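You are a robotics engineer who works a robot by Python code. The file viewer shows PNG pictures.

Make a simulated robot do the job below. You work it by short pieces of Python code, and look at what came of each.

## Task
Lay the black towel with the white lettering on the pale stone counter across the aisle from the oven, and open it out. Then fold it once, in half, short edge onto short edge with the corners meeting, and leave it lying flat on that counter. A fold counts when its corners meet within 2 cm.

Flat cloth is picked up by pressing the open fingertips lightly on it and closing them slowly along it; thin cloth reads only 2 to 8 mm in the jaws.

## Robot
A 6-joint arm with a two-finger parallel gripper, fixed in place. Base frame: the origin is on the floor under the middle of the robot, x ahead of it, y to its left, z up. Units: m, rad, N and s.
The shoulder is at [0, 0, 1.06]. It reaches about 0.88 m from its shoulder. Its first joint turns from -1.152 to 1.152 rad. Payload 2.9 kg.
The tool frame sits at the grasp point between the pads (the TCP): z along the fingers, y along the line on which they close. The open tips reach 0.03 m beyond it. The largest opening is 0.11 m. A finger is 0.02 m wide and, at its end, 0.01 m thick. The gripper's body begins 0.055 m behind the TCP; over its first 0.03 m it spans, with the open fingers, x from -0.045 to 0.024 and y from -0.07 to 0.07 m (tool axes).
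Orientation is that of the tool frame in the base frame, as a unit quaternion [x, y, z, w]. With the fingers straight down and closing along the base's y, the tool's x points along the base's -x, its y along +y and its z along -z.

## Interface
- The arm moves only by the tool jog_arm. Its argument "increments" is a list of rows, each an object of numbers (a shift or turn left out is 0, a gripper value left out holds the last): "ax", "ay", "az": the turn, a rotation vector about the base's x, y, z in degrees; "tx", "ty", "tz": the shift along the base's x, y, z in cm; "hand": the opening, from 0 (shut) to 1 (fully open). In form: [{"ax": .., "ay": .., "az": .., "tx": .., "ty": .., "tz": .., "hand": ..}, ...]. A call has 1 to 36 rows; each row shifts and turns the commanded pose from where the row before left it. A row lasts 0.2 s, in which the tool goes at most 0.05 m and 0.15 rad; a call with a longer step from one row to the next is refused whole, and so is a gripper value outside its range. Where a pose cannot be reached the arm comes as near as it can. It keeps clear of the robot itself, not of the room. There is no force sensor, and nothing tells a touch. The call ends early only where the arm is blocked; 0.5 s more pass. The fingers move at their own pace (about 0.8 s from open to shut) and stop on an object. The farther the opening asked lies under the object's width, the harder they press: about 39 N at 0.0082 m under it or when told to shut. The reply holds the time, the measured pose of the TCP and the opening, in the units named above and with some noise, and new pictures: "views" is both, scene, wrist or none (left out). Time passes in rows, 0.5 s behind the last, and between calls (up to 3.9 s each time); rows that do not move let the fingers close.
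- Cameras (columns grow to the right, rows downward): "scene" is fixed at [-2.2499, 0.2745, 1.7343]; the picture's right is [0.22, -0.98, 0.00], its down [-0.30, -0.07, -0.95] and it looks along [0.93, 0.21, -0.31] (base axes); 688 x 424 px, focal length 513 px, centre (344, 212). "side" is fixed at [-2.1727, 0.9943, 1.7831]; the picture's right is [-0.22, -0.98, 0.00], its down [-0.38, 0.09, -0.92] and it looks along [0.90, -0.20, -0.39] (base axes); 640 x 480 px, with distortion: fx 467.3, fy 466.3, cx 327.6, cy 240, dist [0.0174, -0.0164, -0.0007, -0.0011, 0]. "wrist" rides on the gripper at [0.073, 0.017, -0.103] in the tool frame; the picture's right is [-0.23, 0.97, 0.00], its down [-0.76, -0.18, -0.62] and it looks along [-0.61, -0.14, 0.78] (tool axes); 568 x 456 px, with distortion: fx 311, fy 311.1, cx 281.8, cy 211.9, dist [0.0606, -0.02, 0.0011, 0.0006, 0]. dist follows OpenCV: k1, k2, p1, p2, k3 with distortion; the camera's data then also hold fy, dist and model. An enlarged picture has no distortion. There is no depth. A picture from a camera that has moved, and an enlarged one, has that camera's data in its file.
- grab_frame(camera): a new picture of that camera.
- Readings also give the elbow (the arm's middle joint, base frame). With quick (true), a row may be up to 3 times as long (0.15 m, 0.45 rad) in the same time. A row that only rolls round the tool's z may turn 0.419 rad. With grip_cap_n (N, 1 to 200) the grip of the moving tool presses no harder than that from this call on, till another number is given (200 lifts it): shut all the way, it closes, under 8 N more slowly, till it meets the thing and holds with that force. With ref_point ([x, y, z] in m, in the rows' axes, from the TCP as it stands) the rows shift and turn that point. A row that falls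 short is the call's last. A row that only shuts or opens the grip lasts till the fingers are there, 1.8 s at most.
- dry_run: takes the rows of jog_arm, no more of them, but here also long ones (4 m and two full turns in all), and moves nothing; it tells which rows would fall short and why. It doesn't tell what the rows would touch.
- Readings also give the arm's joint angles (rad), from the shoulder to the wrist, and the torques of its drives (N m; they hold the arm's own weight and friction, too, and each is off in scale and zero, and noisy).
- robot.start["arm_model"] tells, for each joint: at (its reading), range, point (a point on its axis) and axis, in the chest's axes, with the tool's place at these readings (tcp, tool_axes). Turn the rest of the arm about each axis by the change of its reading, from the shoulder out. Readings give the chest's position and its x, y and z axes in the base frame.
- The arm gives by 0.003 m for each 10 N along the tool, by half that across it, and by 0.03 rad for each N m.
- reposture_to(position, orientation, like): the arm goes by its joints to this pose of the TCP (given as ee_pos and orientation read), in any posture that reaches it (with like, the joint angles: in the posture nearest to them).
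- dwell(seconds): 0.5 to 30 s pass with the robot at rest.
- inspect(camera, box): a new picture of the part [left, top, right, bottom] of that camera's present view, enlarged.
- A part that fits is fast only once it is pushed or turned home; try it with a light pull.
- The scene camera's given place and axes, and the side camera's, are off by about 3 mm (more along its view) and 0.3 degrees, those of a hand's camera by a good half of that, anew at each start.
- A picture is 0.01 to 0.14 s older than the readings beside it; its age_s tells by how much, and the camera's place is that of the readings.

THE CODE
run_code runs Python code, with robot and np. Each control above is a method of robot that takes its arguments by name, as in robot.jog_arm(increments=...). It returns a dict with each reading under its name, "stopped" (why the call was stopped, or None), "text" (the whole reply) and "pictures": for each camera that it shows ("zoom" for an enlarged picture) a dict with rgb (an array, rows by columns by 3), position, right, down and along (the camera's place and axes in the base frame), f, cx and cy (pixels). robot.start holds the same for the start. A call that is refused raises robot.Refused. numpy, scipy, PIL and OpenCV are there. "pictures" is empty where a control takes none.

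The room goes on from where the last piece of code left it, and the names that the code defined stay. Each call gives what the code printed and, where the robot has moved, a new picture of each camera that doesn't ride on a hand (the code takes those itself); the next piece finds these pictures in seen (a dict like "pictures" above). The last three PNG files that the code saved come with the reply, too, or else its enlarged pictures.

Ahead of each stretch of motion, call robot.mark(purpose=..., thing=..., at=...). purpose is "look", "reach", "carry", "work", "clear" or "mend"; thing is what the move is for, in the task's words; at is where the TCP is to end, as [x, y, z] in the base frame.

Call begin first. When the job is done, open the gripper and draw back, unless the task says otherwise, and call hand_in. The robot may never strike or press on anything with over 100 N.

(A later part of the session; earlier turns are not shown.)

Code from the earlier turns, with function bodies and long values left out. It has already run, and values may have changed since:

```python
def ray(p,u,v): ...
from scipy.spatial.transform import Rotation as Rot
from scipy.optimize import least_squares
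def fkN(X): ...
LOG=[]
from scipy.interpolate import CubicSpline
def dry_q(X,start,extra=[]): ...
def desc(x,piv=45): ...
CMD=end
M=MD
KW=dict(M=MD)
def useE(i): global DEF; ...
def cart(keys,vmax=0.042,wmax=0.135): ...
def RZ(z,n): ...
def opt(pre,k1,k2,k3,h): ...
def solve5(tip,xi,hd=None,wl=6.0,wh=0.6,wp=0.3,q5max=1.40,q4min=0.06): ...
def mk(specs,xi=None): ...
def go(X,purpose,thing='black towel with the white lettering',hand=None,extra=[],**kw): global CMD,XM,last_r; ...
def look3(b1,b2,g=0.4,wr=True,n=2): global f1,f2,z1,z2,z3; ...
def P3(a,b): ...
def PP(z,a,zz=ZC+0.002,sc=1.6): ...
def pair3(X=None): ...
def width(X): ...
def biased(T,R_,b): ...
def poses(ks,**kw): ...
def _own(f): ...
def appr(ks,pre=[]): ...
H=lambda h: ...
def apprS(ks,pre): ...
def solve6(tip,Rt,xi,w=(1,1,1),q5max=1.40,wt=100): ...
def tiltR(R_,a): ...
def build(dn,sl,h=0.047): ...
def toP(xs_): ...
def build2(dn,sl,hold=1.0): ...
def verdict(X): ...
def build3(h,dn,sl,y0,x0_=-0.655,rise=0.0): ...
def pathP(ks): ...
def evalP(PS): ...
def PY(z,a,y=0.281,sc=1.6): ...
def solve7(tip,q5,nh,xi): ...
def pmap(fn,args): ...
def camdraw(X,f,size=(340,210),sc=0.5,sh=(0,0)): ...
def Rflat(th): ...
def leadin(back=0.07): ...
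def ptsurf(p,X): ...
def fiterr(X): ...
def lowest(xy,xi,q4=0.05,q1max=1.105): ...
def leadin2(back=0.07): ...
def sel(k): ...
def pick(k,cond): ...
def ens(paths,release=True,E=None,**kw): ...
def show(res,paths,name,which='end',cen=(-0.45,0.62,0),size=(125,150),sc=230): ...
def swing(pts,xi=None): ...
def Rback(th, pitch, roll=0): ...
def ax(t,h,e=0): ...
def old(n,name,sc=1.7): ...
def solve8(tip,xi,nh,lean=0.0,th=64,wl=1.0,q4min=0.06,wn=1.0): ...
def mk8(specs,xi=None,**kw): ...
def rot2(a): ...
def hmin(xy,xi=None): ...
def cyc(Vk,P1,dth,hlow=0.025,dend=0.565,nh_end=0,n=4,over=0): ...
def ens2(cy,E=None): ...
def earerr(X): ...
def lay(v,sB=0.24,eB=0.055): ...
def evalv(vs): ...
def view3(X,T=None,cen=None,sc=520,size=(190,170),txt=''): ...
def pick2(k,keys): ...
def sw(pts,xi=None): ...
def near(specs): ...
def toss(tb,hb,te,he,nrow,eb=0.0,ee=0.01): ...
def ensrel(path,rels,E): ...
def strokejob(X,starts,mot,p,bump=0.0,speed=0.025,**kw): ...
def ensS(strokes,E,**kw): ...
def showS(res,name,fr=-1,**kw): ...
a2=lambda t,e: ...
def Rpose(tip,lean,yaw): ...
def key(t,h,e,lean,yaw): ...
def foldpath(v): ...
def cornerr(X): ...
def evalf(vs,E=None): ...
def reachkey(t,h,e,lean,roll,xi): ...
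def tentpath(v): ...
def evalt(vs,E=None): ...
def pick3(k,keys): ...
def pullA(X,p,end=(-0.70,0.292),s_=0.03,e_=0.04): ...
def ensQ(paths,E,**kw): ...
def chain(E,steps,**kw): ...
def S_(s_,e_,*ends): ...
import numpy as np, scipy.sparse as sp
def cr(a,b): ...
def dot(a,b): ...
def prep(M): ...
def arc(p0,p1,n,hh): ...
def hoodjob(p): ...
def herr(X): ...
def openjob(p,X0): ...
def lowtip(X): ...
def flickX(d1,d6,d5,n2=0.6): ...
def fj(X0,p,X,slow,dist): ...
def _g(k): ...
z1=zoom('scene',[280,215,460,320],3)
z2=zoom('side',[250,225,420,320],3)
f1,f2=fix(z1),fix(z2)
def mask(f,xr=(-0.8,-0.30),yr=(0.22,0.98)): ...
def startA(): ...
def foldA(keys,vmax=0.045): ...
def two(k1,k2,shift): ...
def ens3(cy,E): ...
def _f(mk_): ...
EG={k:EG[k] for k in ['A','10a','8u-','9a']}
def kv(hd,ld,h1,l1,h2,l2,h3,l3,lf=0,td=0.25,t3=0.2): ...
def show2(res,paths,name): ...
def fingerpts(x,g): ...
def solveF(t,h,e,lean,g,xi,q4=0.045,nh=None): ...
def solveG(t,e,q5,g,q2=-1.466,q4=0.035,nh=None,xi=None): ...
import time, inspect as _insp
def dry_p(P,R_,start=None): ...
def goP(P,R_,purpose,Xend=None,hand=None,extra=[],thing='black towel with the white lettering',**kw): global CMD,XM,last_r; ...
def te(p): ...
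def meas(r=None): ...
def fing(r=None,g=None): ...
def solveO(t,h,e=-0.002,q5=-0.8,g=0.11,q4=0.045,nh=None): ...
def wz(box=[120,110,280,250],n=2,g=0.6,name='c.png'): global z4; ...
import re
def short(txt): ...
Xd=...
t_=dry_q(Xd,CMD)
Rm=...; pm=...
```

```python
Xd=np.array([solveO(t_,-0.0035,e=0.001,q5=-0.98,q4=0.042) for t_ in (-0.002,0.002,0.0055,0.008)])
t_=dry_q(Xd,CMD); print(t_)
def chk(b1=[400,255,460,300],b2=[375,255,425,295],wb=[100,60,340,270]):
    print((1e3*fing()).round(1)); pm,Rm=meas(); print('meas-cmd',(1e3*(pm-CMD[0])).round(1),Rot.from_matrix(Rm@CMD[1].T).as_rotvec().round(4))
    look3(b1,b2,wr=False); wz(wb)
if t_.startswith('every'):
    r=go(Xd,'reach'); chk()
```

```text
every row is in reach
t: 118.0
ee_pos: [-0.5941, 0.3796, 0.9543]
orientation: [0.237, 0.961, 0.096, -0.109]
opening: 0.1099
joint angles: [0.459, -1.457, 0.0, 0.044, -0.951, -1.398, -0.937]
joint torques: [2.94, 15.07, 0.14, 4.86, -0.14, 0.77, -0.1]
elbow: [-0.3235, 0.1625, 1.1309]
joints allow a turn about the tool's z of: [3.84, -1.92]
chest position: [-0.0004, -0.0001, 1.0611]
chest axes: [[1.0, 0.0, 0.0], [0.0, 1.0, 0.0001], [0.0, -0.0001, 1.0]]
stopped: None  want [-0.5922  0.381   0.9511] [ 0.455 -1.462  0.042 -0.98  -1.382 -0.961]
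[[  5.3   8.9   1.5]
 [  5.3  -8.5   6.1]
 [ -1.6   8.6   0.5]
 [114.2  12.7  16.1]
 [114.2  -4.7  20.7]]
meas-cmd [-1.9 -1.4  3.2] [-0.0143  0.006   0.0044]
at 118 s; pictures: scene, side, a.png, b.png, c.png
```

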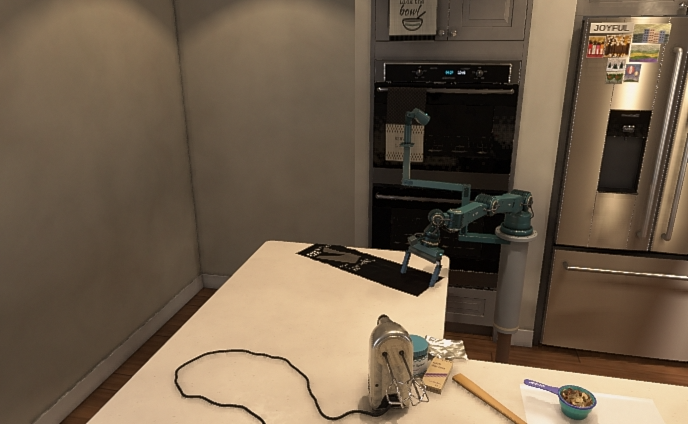

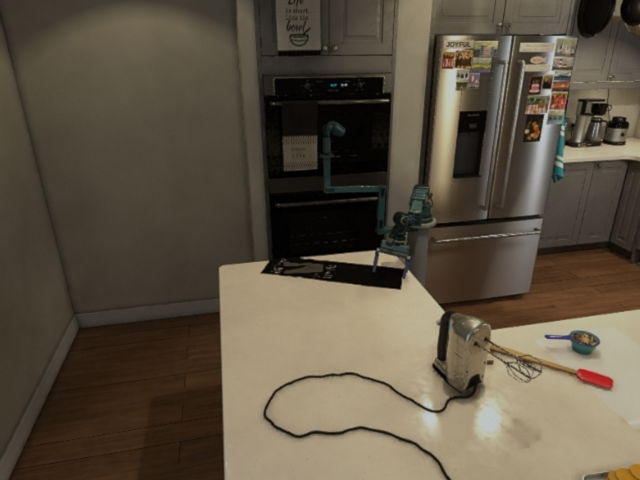

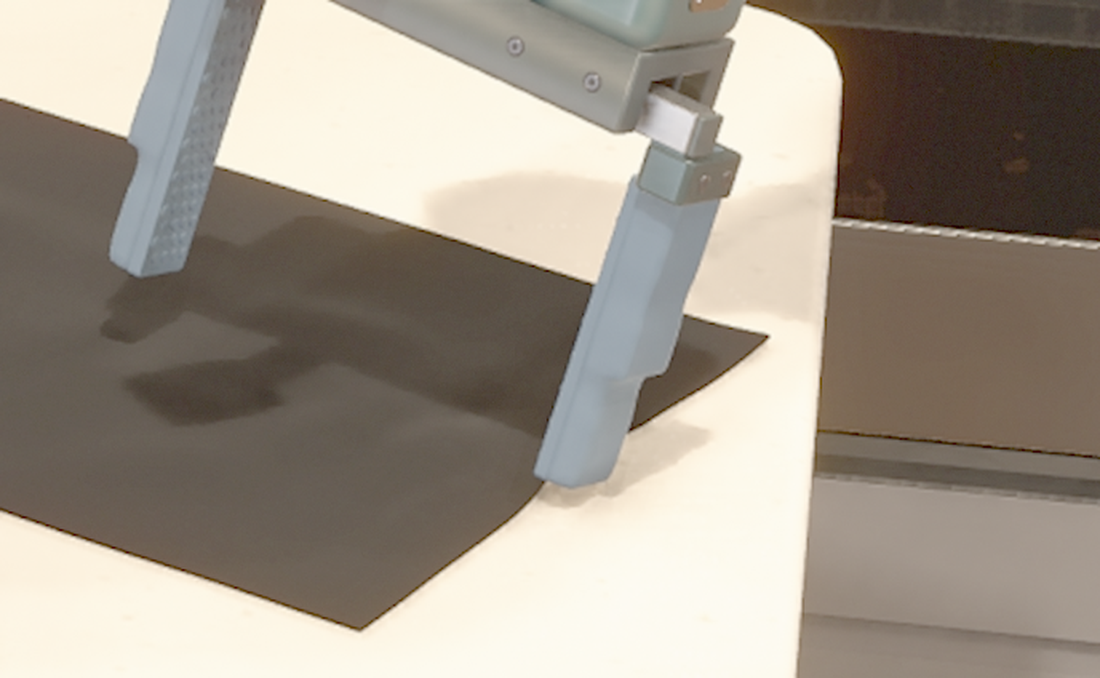

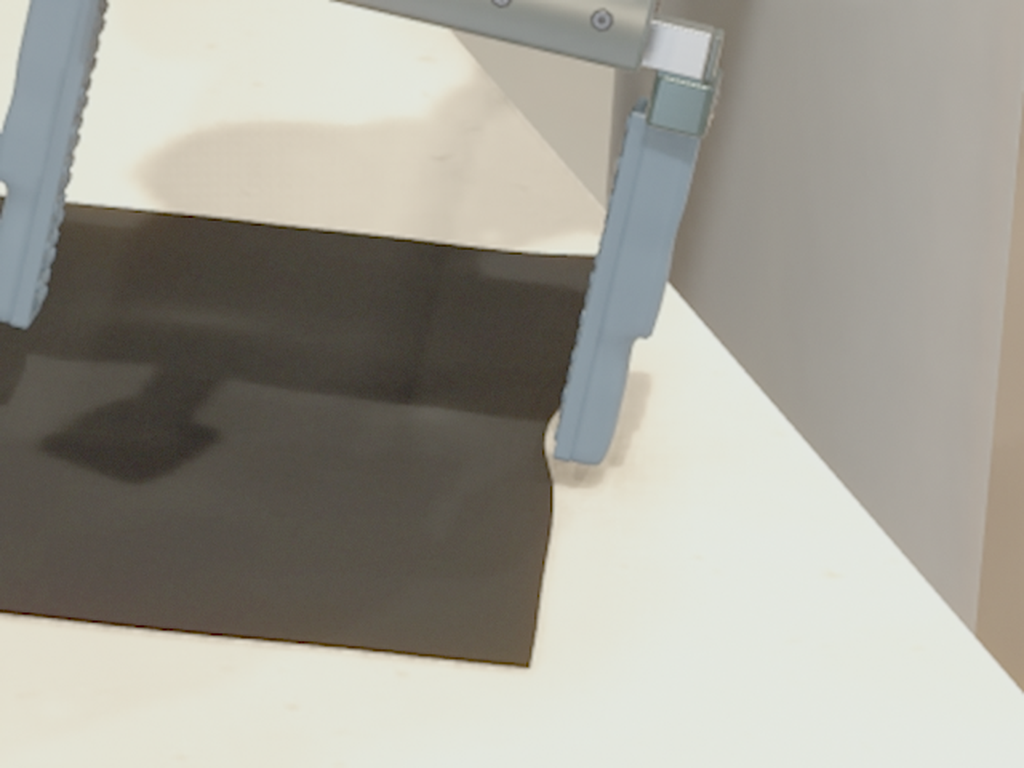

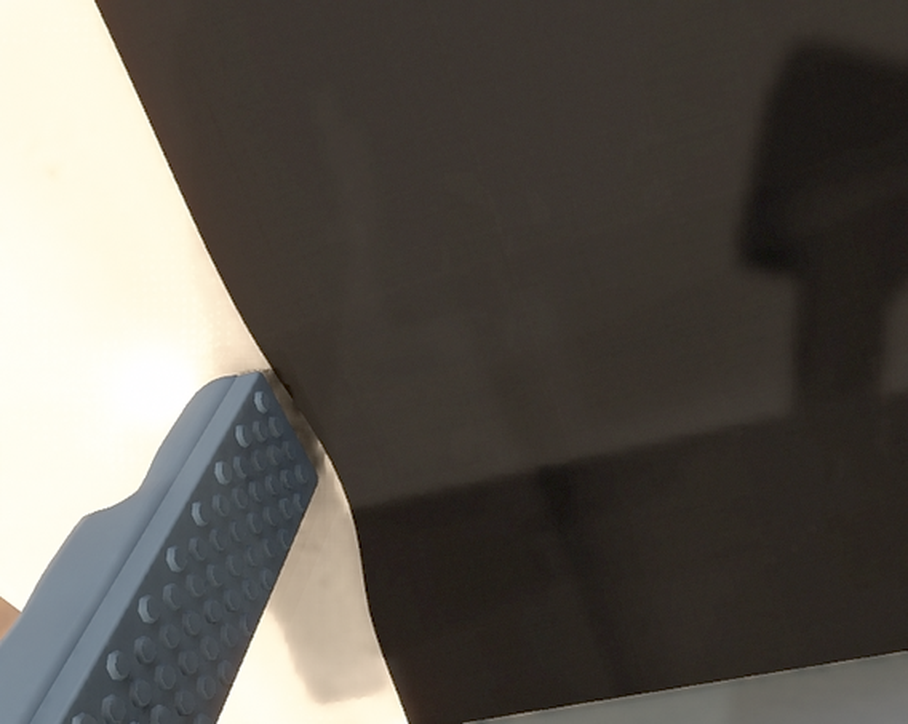

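```python
Xd=np.array([solveO(t_,h_,e=0.001,q5=-0.98,q4=0.045) for t_,h_ in [(0.0095,0.002),(0.013,0.007),(0.017,0.012),(0.022,0.016)]])
t_=dry_q(Xd,CMD); print(t_)
if t_.startswith('every'):
    r=go(Xd,'reach'); chk()
```

```text
every row is in reach
t: 119.2
ee_pos: [-0.585, 0.393, 0.9717]
orientation: [0.238, 0.959, 0.1, -0.117]
opening: 0.1099
joint angles: [0.483, -1.435, 0.0, 0.047, -0.977, -1.405, -0.988]
joint torques: [0.35, 18.08, 0.19, 6.06, 0.06, 0.18, 0.01]
elbow: [-0.3213, 0.1685, 1.1388]
joints allow a turn about the tool's z of: [3.84, -1.92]
chest position: [-0.0004, 0.0, 1.0611]
chest axes: [[1.0, 0.0, 0.0], [0.0, 1.0, 0.0], [0.0, 0.0, 1.0]]
stopped: None  want [-0.5853  0.3936  0.9702] [ 0.48  -1.435  0.045 -0.98  -1.399 -0.986]
[[ 21.5  10.2  18.7]
 [ 21.5  -7.1  23.6]
 [ 14.6   9.9  17.7]
 [130.3  14.5  33.7]
 [130.3  -2.8  38.5]]
meas-cmd [ 0.3 -0.6  1.5] [-0.0037  0.0018  0.0003]
at 119 s; pictures: scene, side, a.png, b.png, c.png
```

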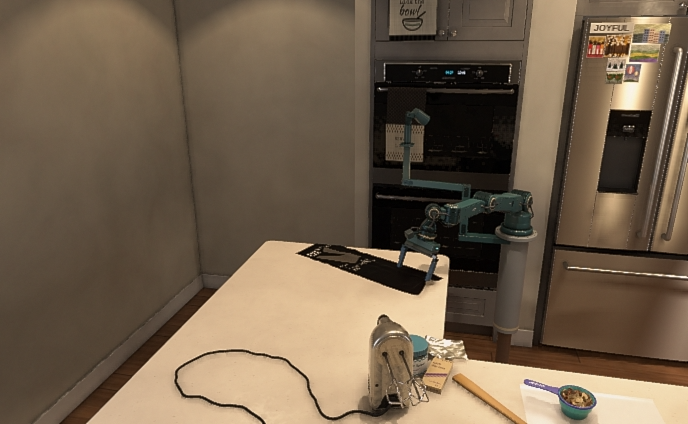

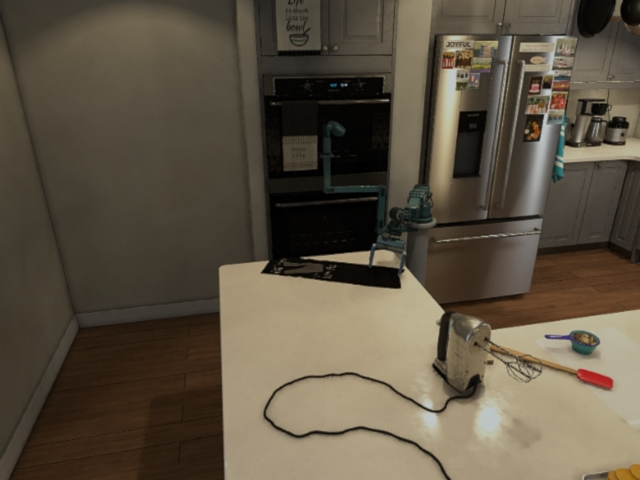

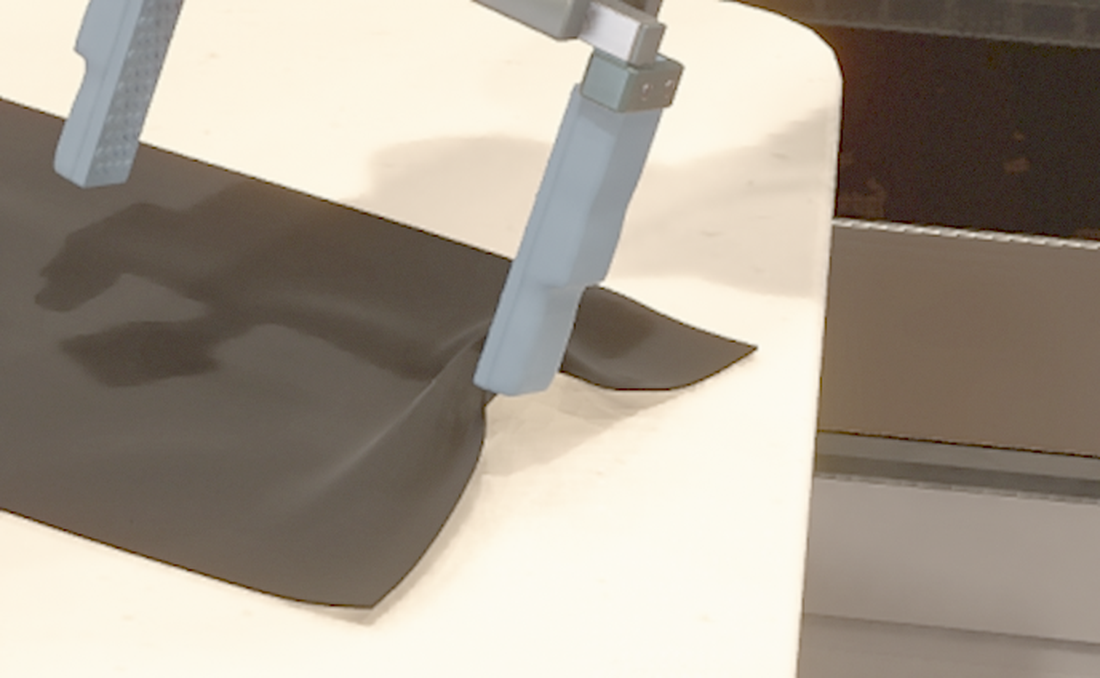

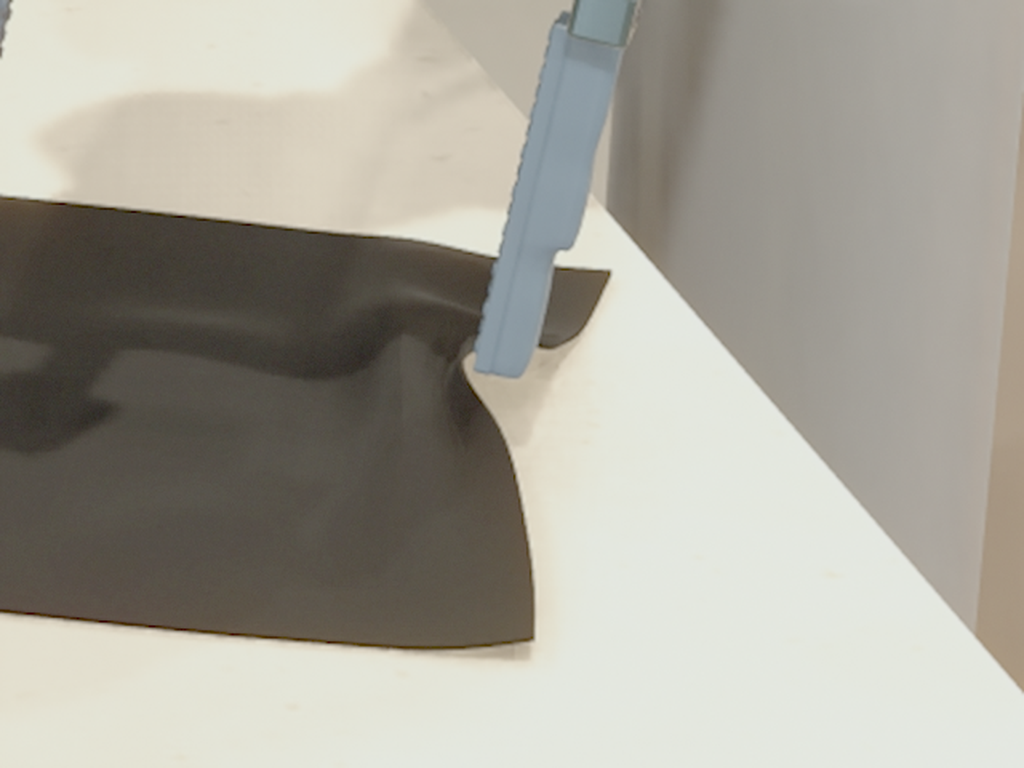

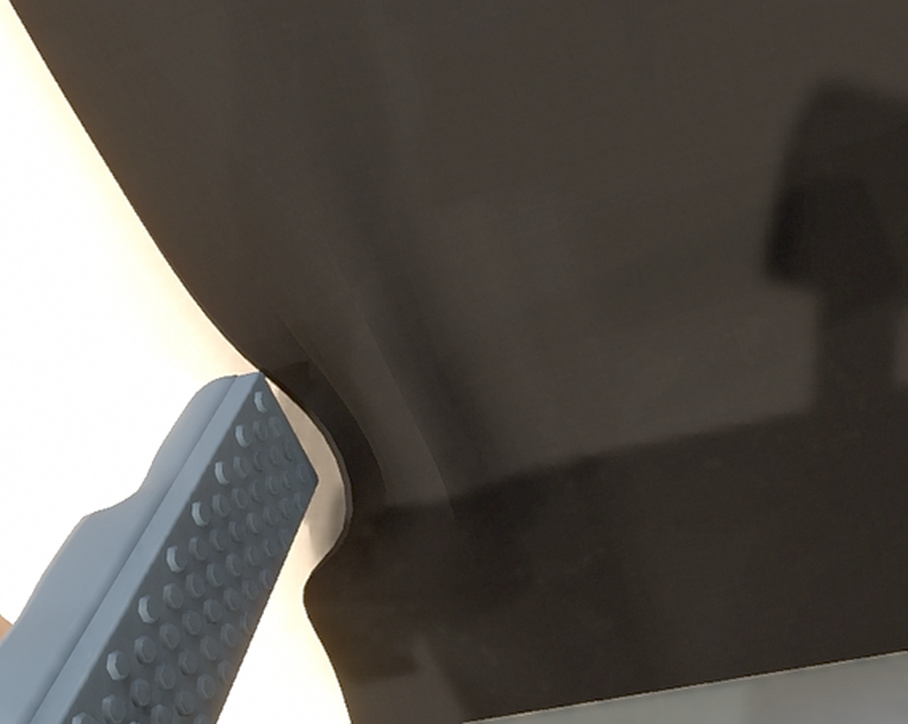

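```python
def pray(f,px,sc=1.6): return ray(f,(px[0]+.5)/sc-.5,(px[1]+.5)/sc-.5)
def dense(pl,n=40): 
    pl=np.array(pl,float); s_=np.r_[0,np.cumsum(np.linalg.norm(np.diff(pl,axis=0),axis=1))]; return CubicSpline(s_,pl)(np.linspace(0,s_[-1],n*len(pl)))
def match(fa,pts,fb,curve,sca=1.6,scb=1.6):
    C=dense(curve); out=[]
    for a in pts:
        o,d=pray(fa,a,sca); best=None
        for c in C:
            o2,d2=pray(fb,c,scb); n=np.cross(d,d2); dist=abs((o2-o)@n)/np.linalg.norm(n)
            if best is None or dist<best[0]:
                s_=np.cross(o2-o,d2)@n/(n@n); best=(dist,o+s_*d,c)
        out.append(np.r_[1e3*te(best[1])[0],1e3*best[0],best[2]])
    return np.array(out).round(1)
print(z4['rgb'].shape,z2['rgb'].shape,z1['rgb'].shape)
side_edge=[(533,638),(533,590),(527,530),(516,470),(503,430),(487,400),(470,380),(463,364),(472,351)]
wr_edge=[(10,0),(90,140),(170,265),(225,335),(265,372),(310,412),(338,452),(352,500)]
print(match(z4,wr_edge,f2,side_edge))
look3([405,265,445,295],[380,262,412,286],wr=False,g=0.35,n=4); wz([130,110,290,270],n=4,g=0.35)
```

```text
(453, 568, 3) (480, 640, 3) (424, 688, 3)
[[ 20.4 -53.5  47.5   0.  463.  363.5]
 [  7.5 -41.6  11.7   0.  522.7 501.8]
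 [ 12.7 -23.2  16.2   0.3 506.3 438.7]
 [ 13.6 -11.3   9.8   0.1 506.6 439.5]
 [  9.9  -1.4 -10.9   0.  523.8 508.5]
 [ 23.4   2.   16.3   0.  468.4 377.7]
 [ 23.6  10.1  11.7   0.  469.9 379.9]
 [ 14.1  26.1 -15.9   0.  515.4 467.8]]
at 119 s; pictures: a.png, b.png, c.png
```

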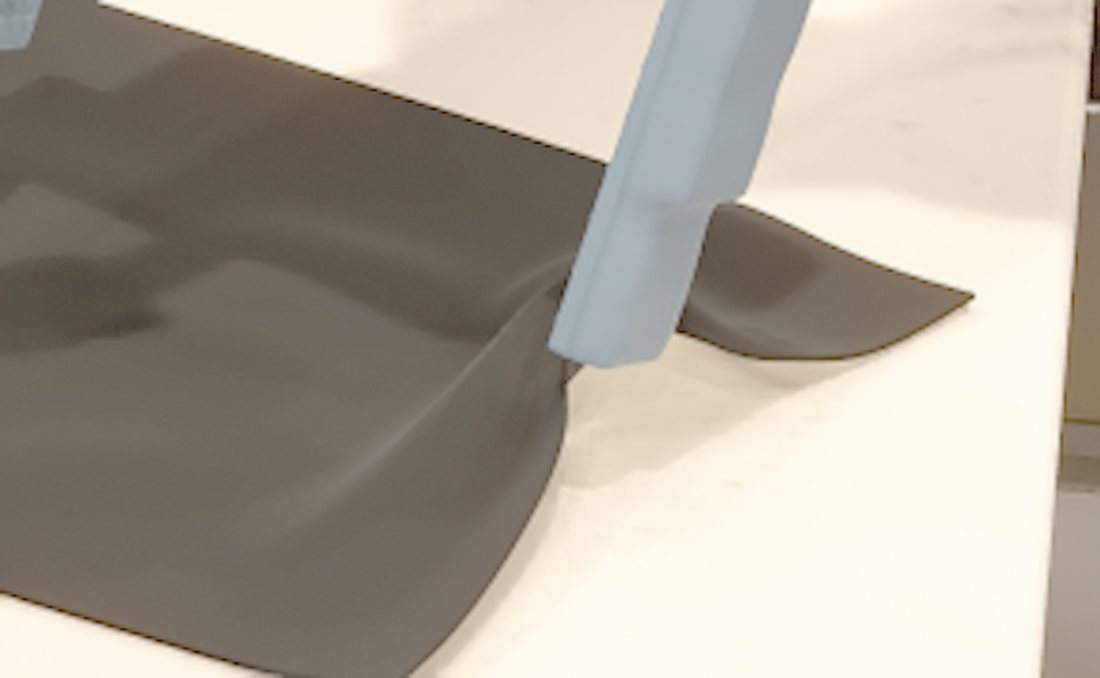

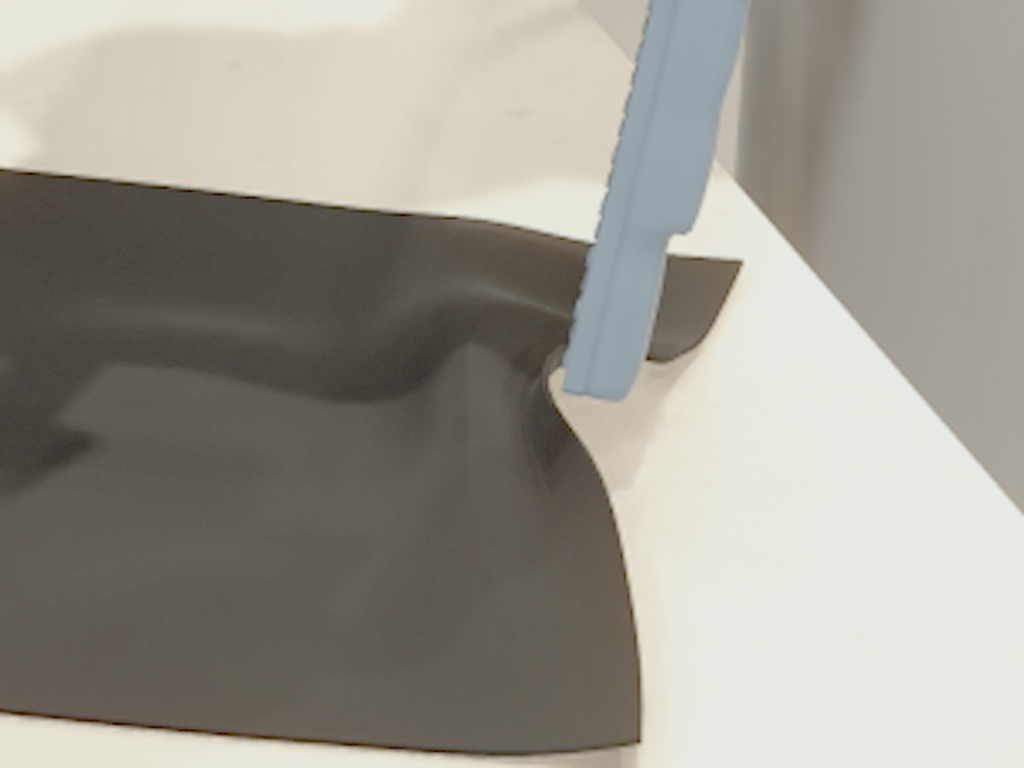

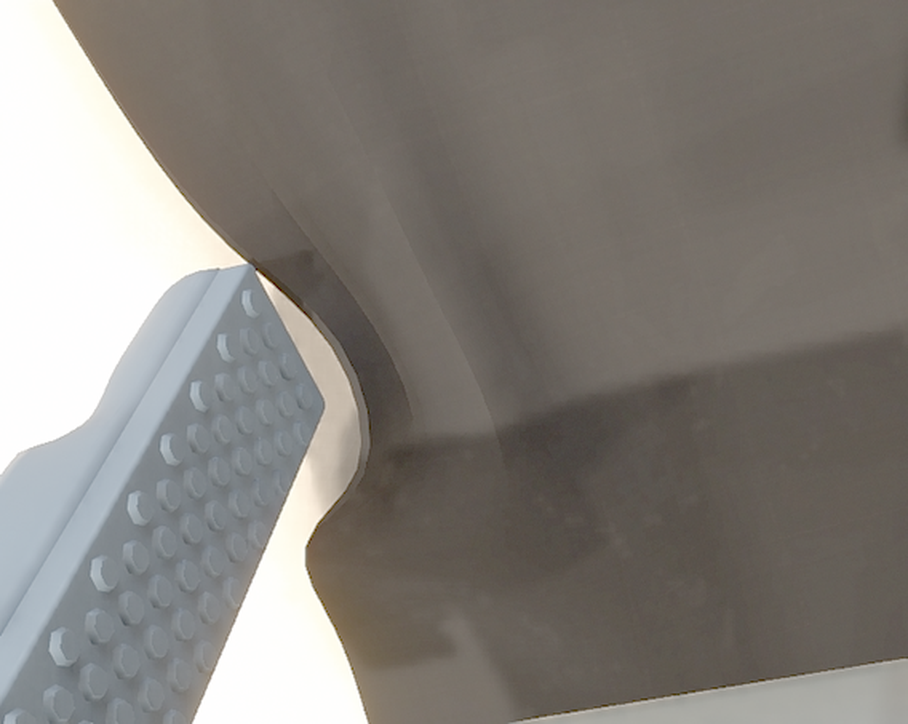

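```python
Xd=np.array([solveO(t_,h_,e=0.001,q5=-0.98,q4=0.047) for t_,h_ in [(0.0225,0.021),(0.0235,0.026),(0.025,0.030)]])
t_=dry_q(Xd,CMD); print(t_)
if t_.startswith('every'):
    r=go(Xd,'reach'); chk()
```

```text
every row is in reach
t: 120.1
ee_pos: [-0.5826, 0.3985, 0.9847]
orientation: [0.237, 0.959, 0.098, -0.121]
opening: 0.1099
joint angles: [0.494, -1.403, 0.0, 0.019, -0.923, -1.41, -0.942]
joint torques: [0.31, 18.04, 0.17, 5.73, 0.2, 0.14, 0.06]
elbow: [-0.3138, 0.1675, 1.1494]
joints allow a turn about the tool's z of: [4.014, -1.92]
chest position: [-0.0004, 0.0, 1.0611]
chest axes: [[1.0, 0.0, 0.0], [0.0, 1.0, 0.0], [0.0, 0.0, 1.0]]
stopped: None  want [-0.5835  0.3964  0.9836] [ 0.488 -1.415  0.047 -0.98  -1.414 -0.996]
[[ 27.3   9.8  32. ]
 [ 27.3  -7.5  37. ]
 [ 20.4   9.5  31.1]
 [136.2  13.8  46.3]
 [136.2  -3.5  51.3]]
meas-cmd [0.9 2.1 1.1] [-0.0023 -0.0047  0.0008]
at 120 s; pictures: scene, side, a.png, b.png, c.png
```

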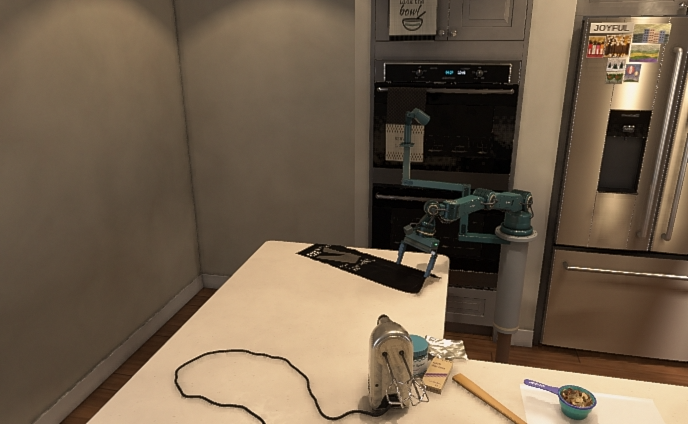

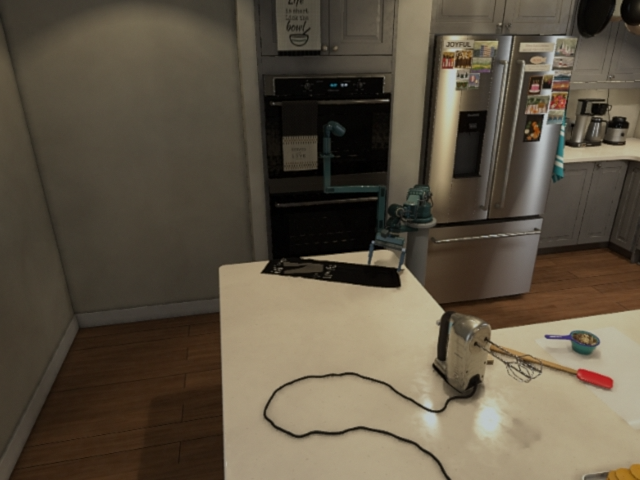

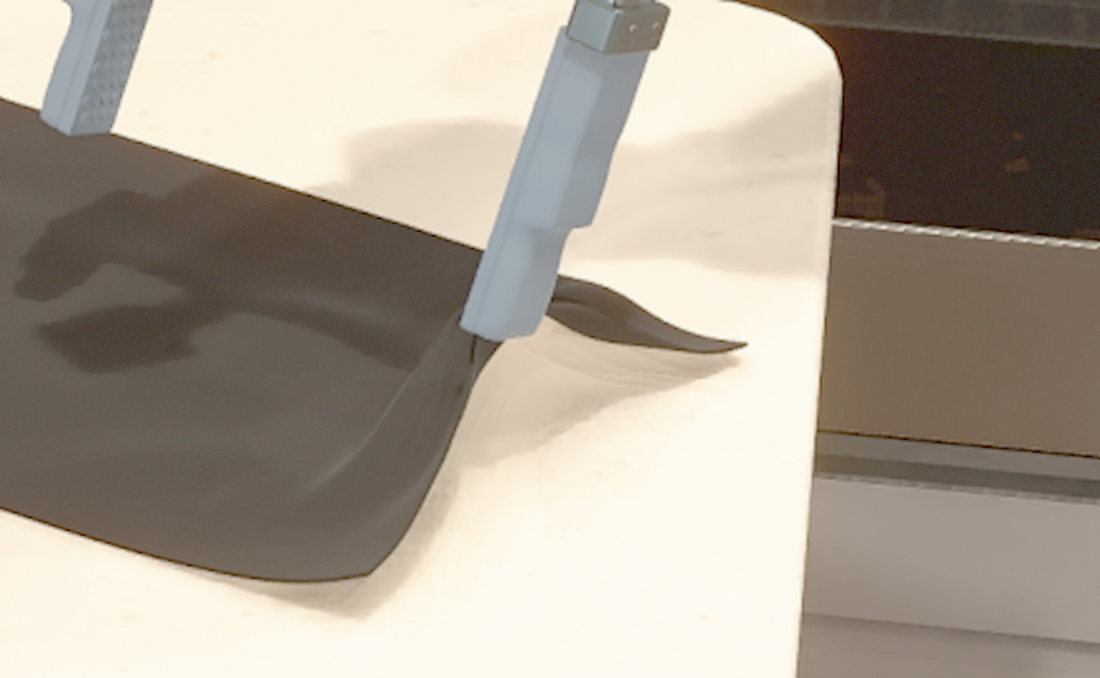

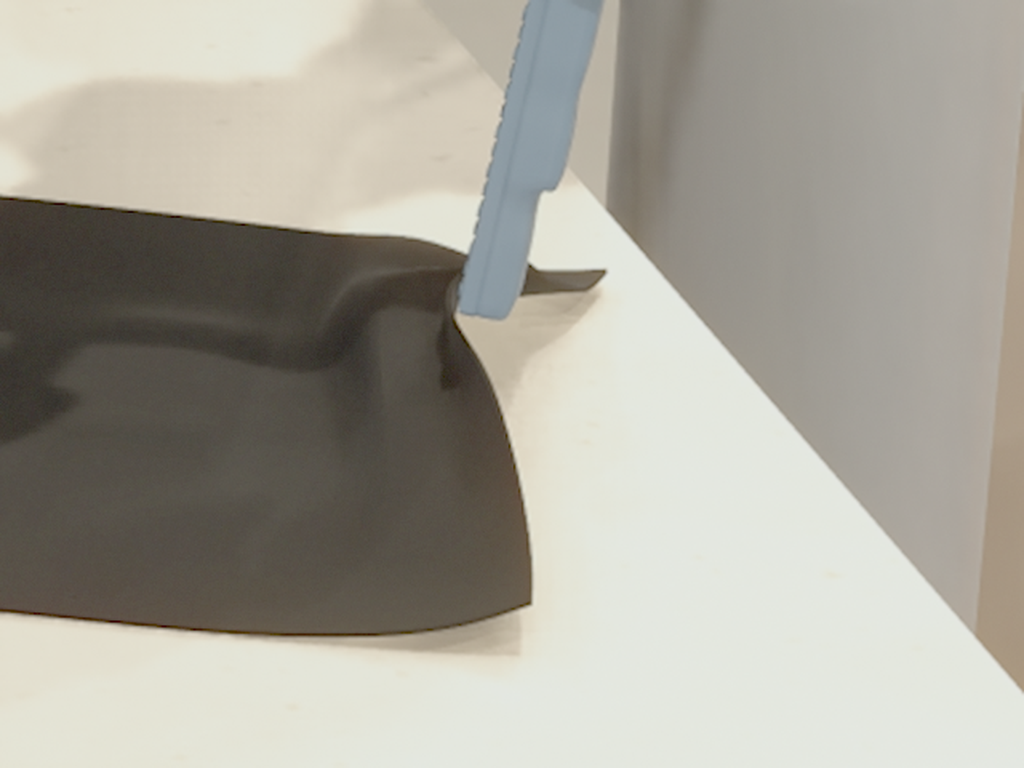

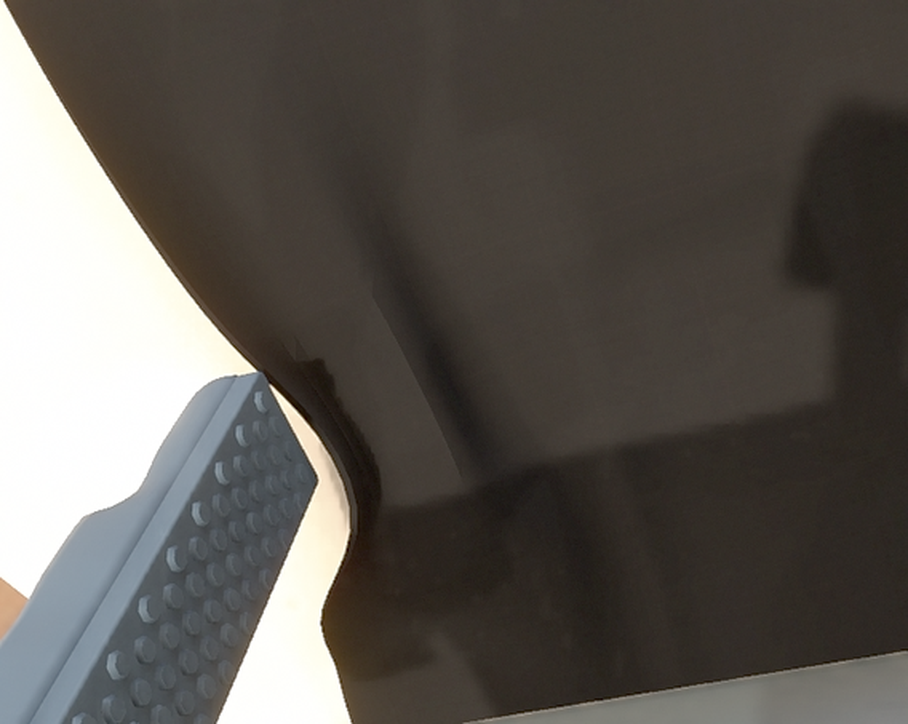

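```python
Xd=np.array([solveO(t_,h_,e=0.001,q5=-0.98,q4=0.055) for t_,h_ in [(0.0255,0.035),(0.0265,0.0405)]])
t_=dry_q(Xd,CMD); print(t_)
if t_.startswith('every'):
    r=go(Xd,'reach'); chk()
```

```text
every row is in reach
t: 121.0
ee_pos: [-0.5826, 0.4001, 0.9937]
orientation: [0.239, 0.958, 0.095, -0.127]
opening: 0.1099
joint angles: [0.499, -1.391, 0.0, 0.026, -0.925, -1.422, -0.949]
joint torques: [0.4, 18.2, 0.1, 5.73, 0.2, 0.3, 0.07]
elbow: [-0.3161, 0.1688, 1.1544]
joints allow a turn about the tool's z of: [4.014, -1.92]
chest position: [-0.0004, 0.0, 1.0611]
chest axes: [[1.0, 0.0, 0.0], [0.0, 1.0, 0.0], [0.0, 0.0, 1.0]]
stopped: None  want [-0.5825  0.3981  0.9935] [ 0.495 -1.404  0.055 -0.98  -1.431 -1.003]
[[ 28.4   8.5  41.4]
 [ 28.5  -8.7  46.6]
 [ 21.5   8.2  40.6]
 [137.4  13.   54.8]
 [137.5  -4.2  60. ]]
meas-cmd [-0.1  2.   0.2] [ 0.0001 -0.0046 -0.0049]
at 121 s; pictures: scene, side, a.png, b.png, c.png
```

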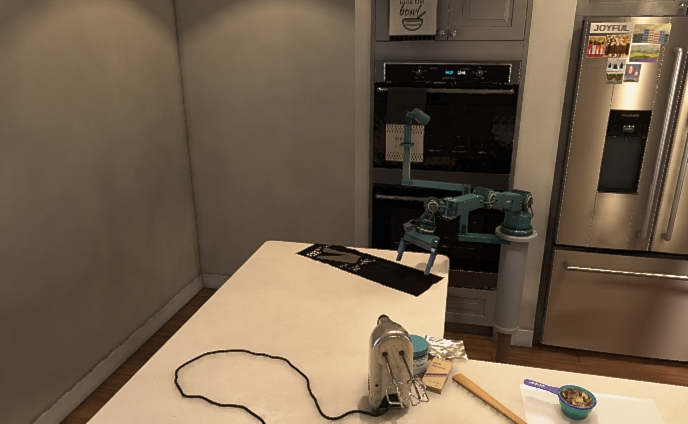

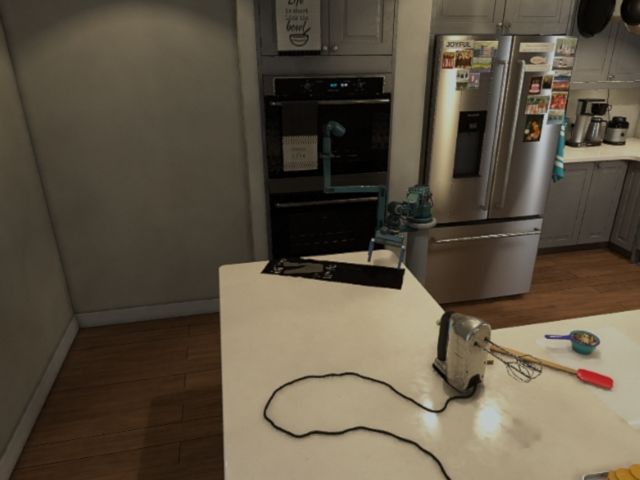

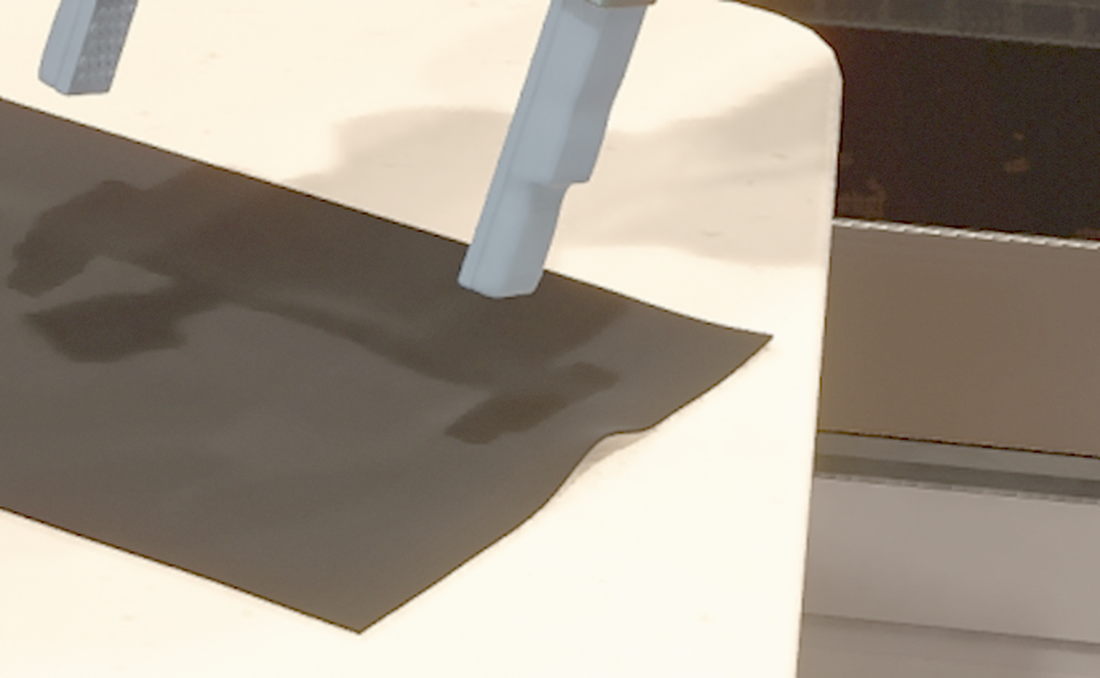

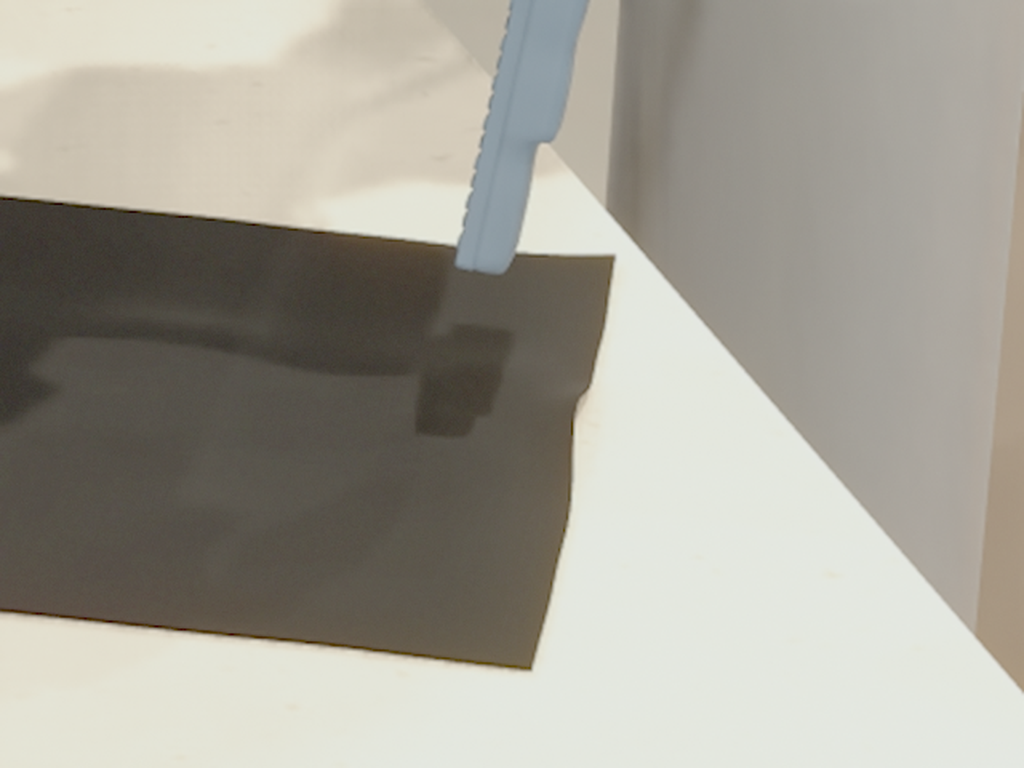

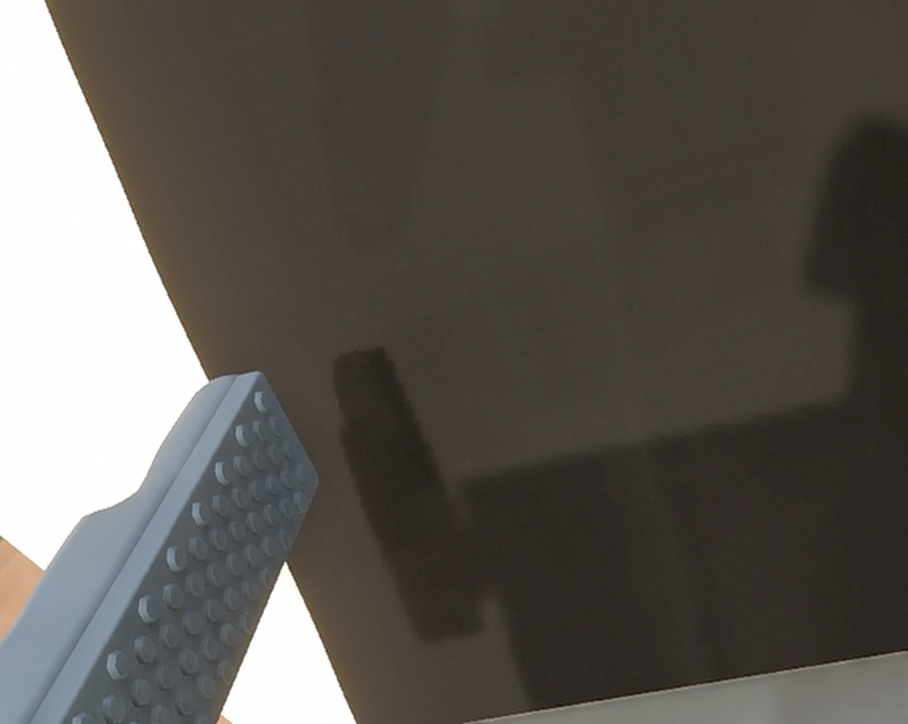

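```python
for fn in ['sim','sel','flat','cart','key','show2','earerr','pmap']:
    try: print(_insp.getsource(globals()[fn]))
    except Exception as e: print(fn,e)
print(KW); 
for k,v in EG.items(): print(k,[p for p,_ in v])
print(type(M),[a for a in dir(M) if not a.startswith('_')])
import os; print(os.cpu_count())
```

```text
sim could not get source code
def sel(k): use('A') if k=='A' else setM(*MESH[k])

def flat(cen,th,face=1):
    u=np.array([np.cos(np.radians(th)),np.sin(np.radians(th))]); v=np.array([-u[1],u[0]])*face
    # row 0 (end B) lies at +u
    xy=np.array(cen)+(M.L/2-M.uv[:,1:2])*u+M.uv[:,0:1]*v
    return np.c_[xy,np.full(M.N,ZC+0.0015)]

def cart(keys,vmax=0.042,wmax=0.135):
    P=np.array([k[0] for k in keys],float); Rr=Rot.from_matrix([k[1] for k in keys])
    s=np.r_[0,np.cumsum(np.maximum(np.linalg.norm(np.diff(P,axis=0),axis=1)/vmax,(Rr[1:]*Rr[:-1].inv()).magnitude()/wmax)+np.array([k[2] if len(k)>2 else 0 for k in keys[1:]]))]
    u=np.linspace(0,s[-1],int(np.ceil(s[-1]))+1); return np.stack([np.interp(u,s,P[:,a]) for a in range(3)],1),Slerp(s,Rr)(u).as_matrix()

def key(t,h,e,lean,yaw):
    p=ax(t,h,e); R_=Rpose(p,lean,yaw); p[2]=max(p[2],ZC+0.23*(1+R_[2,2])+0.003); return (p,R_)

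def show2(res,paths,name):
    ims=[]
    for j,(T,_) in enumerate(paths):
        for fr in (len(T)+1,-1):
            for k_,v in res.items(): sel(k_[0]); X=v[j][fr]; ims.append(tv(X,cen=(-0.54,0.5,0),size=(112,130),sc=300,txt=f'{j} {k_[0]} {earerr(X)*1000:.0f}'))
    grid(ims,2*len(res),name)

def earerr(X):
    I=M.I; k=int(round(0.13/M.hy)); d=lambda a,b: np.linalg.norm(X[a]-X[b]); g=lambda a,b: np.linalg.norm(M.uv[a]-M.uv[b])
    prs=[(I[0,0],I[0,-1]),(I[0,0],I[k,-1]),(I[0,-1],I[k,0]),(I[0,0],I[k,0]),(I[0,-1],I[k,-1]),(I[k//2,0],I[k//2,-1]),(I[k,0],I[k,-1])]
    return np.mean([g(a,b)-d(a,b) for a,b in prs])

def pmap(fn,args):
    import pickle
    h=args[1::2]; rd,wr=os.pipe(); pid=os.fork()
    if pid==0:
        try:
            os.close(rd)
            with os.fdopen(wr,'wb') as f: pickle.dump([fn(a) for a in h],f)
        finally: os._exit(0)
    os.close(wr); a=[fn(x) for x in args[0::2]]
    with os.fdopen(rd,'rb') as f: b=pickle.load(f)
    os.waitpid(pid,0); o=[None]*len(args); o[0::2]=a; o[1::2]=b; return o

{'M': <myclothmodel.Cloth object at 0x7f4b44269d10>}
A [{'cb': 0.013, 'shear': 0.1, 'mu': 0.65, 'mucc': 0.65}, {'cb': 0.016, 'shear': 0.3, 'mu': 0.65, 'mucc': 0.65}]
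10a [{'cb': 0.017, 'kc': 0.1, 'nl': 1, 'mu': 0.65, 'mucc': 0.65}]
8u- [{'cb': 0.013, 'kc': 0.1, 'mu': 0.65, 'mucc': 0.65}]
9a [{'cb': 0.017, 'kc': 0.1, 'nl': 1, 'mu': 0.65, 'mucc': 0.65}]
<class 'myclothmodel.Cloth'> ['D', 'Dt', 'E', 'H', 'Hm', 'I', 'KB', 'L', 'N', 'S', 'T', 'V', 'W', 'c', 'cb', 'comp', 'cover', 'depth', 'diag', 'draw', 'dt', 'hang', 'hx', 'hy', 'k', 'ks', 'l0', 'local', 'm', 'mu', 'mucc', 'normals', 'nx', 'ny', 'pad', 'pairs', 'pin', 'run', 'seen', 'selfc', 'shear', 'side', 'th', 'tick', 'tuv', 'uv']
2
at 121 s; pictures: none, as the robot has not moved
```

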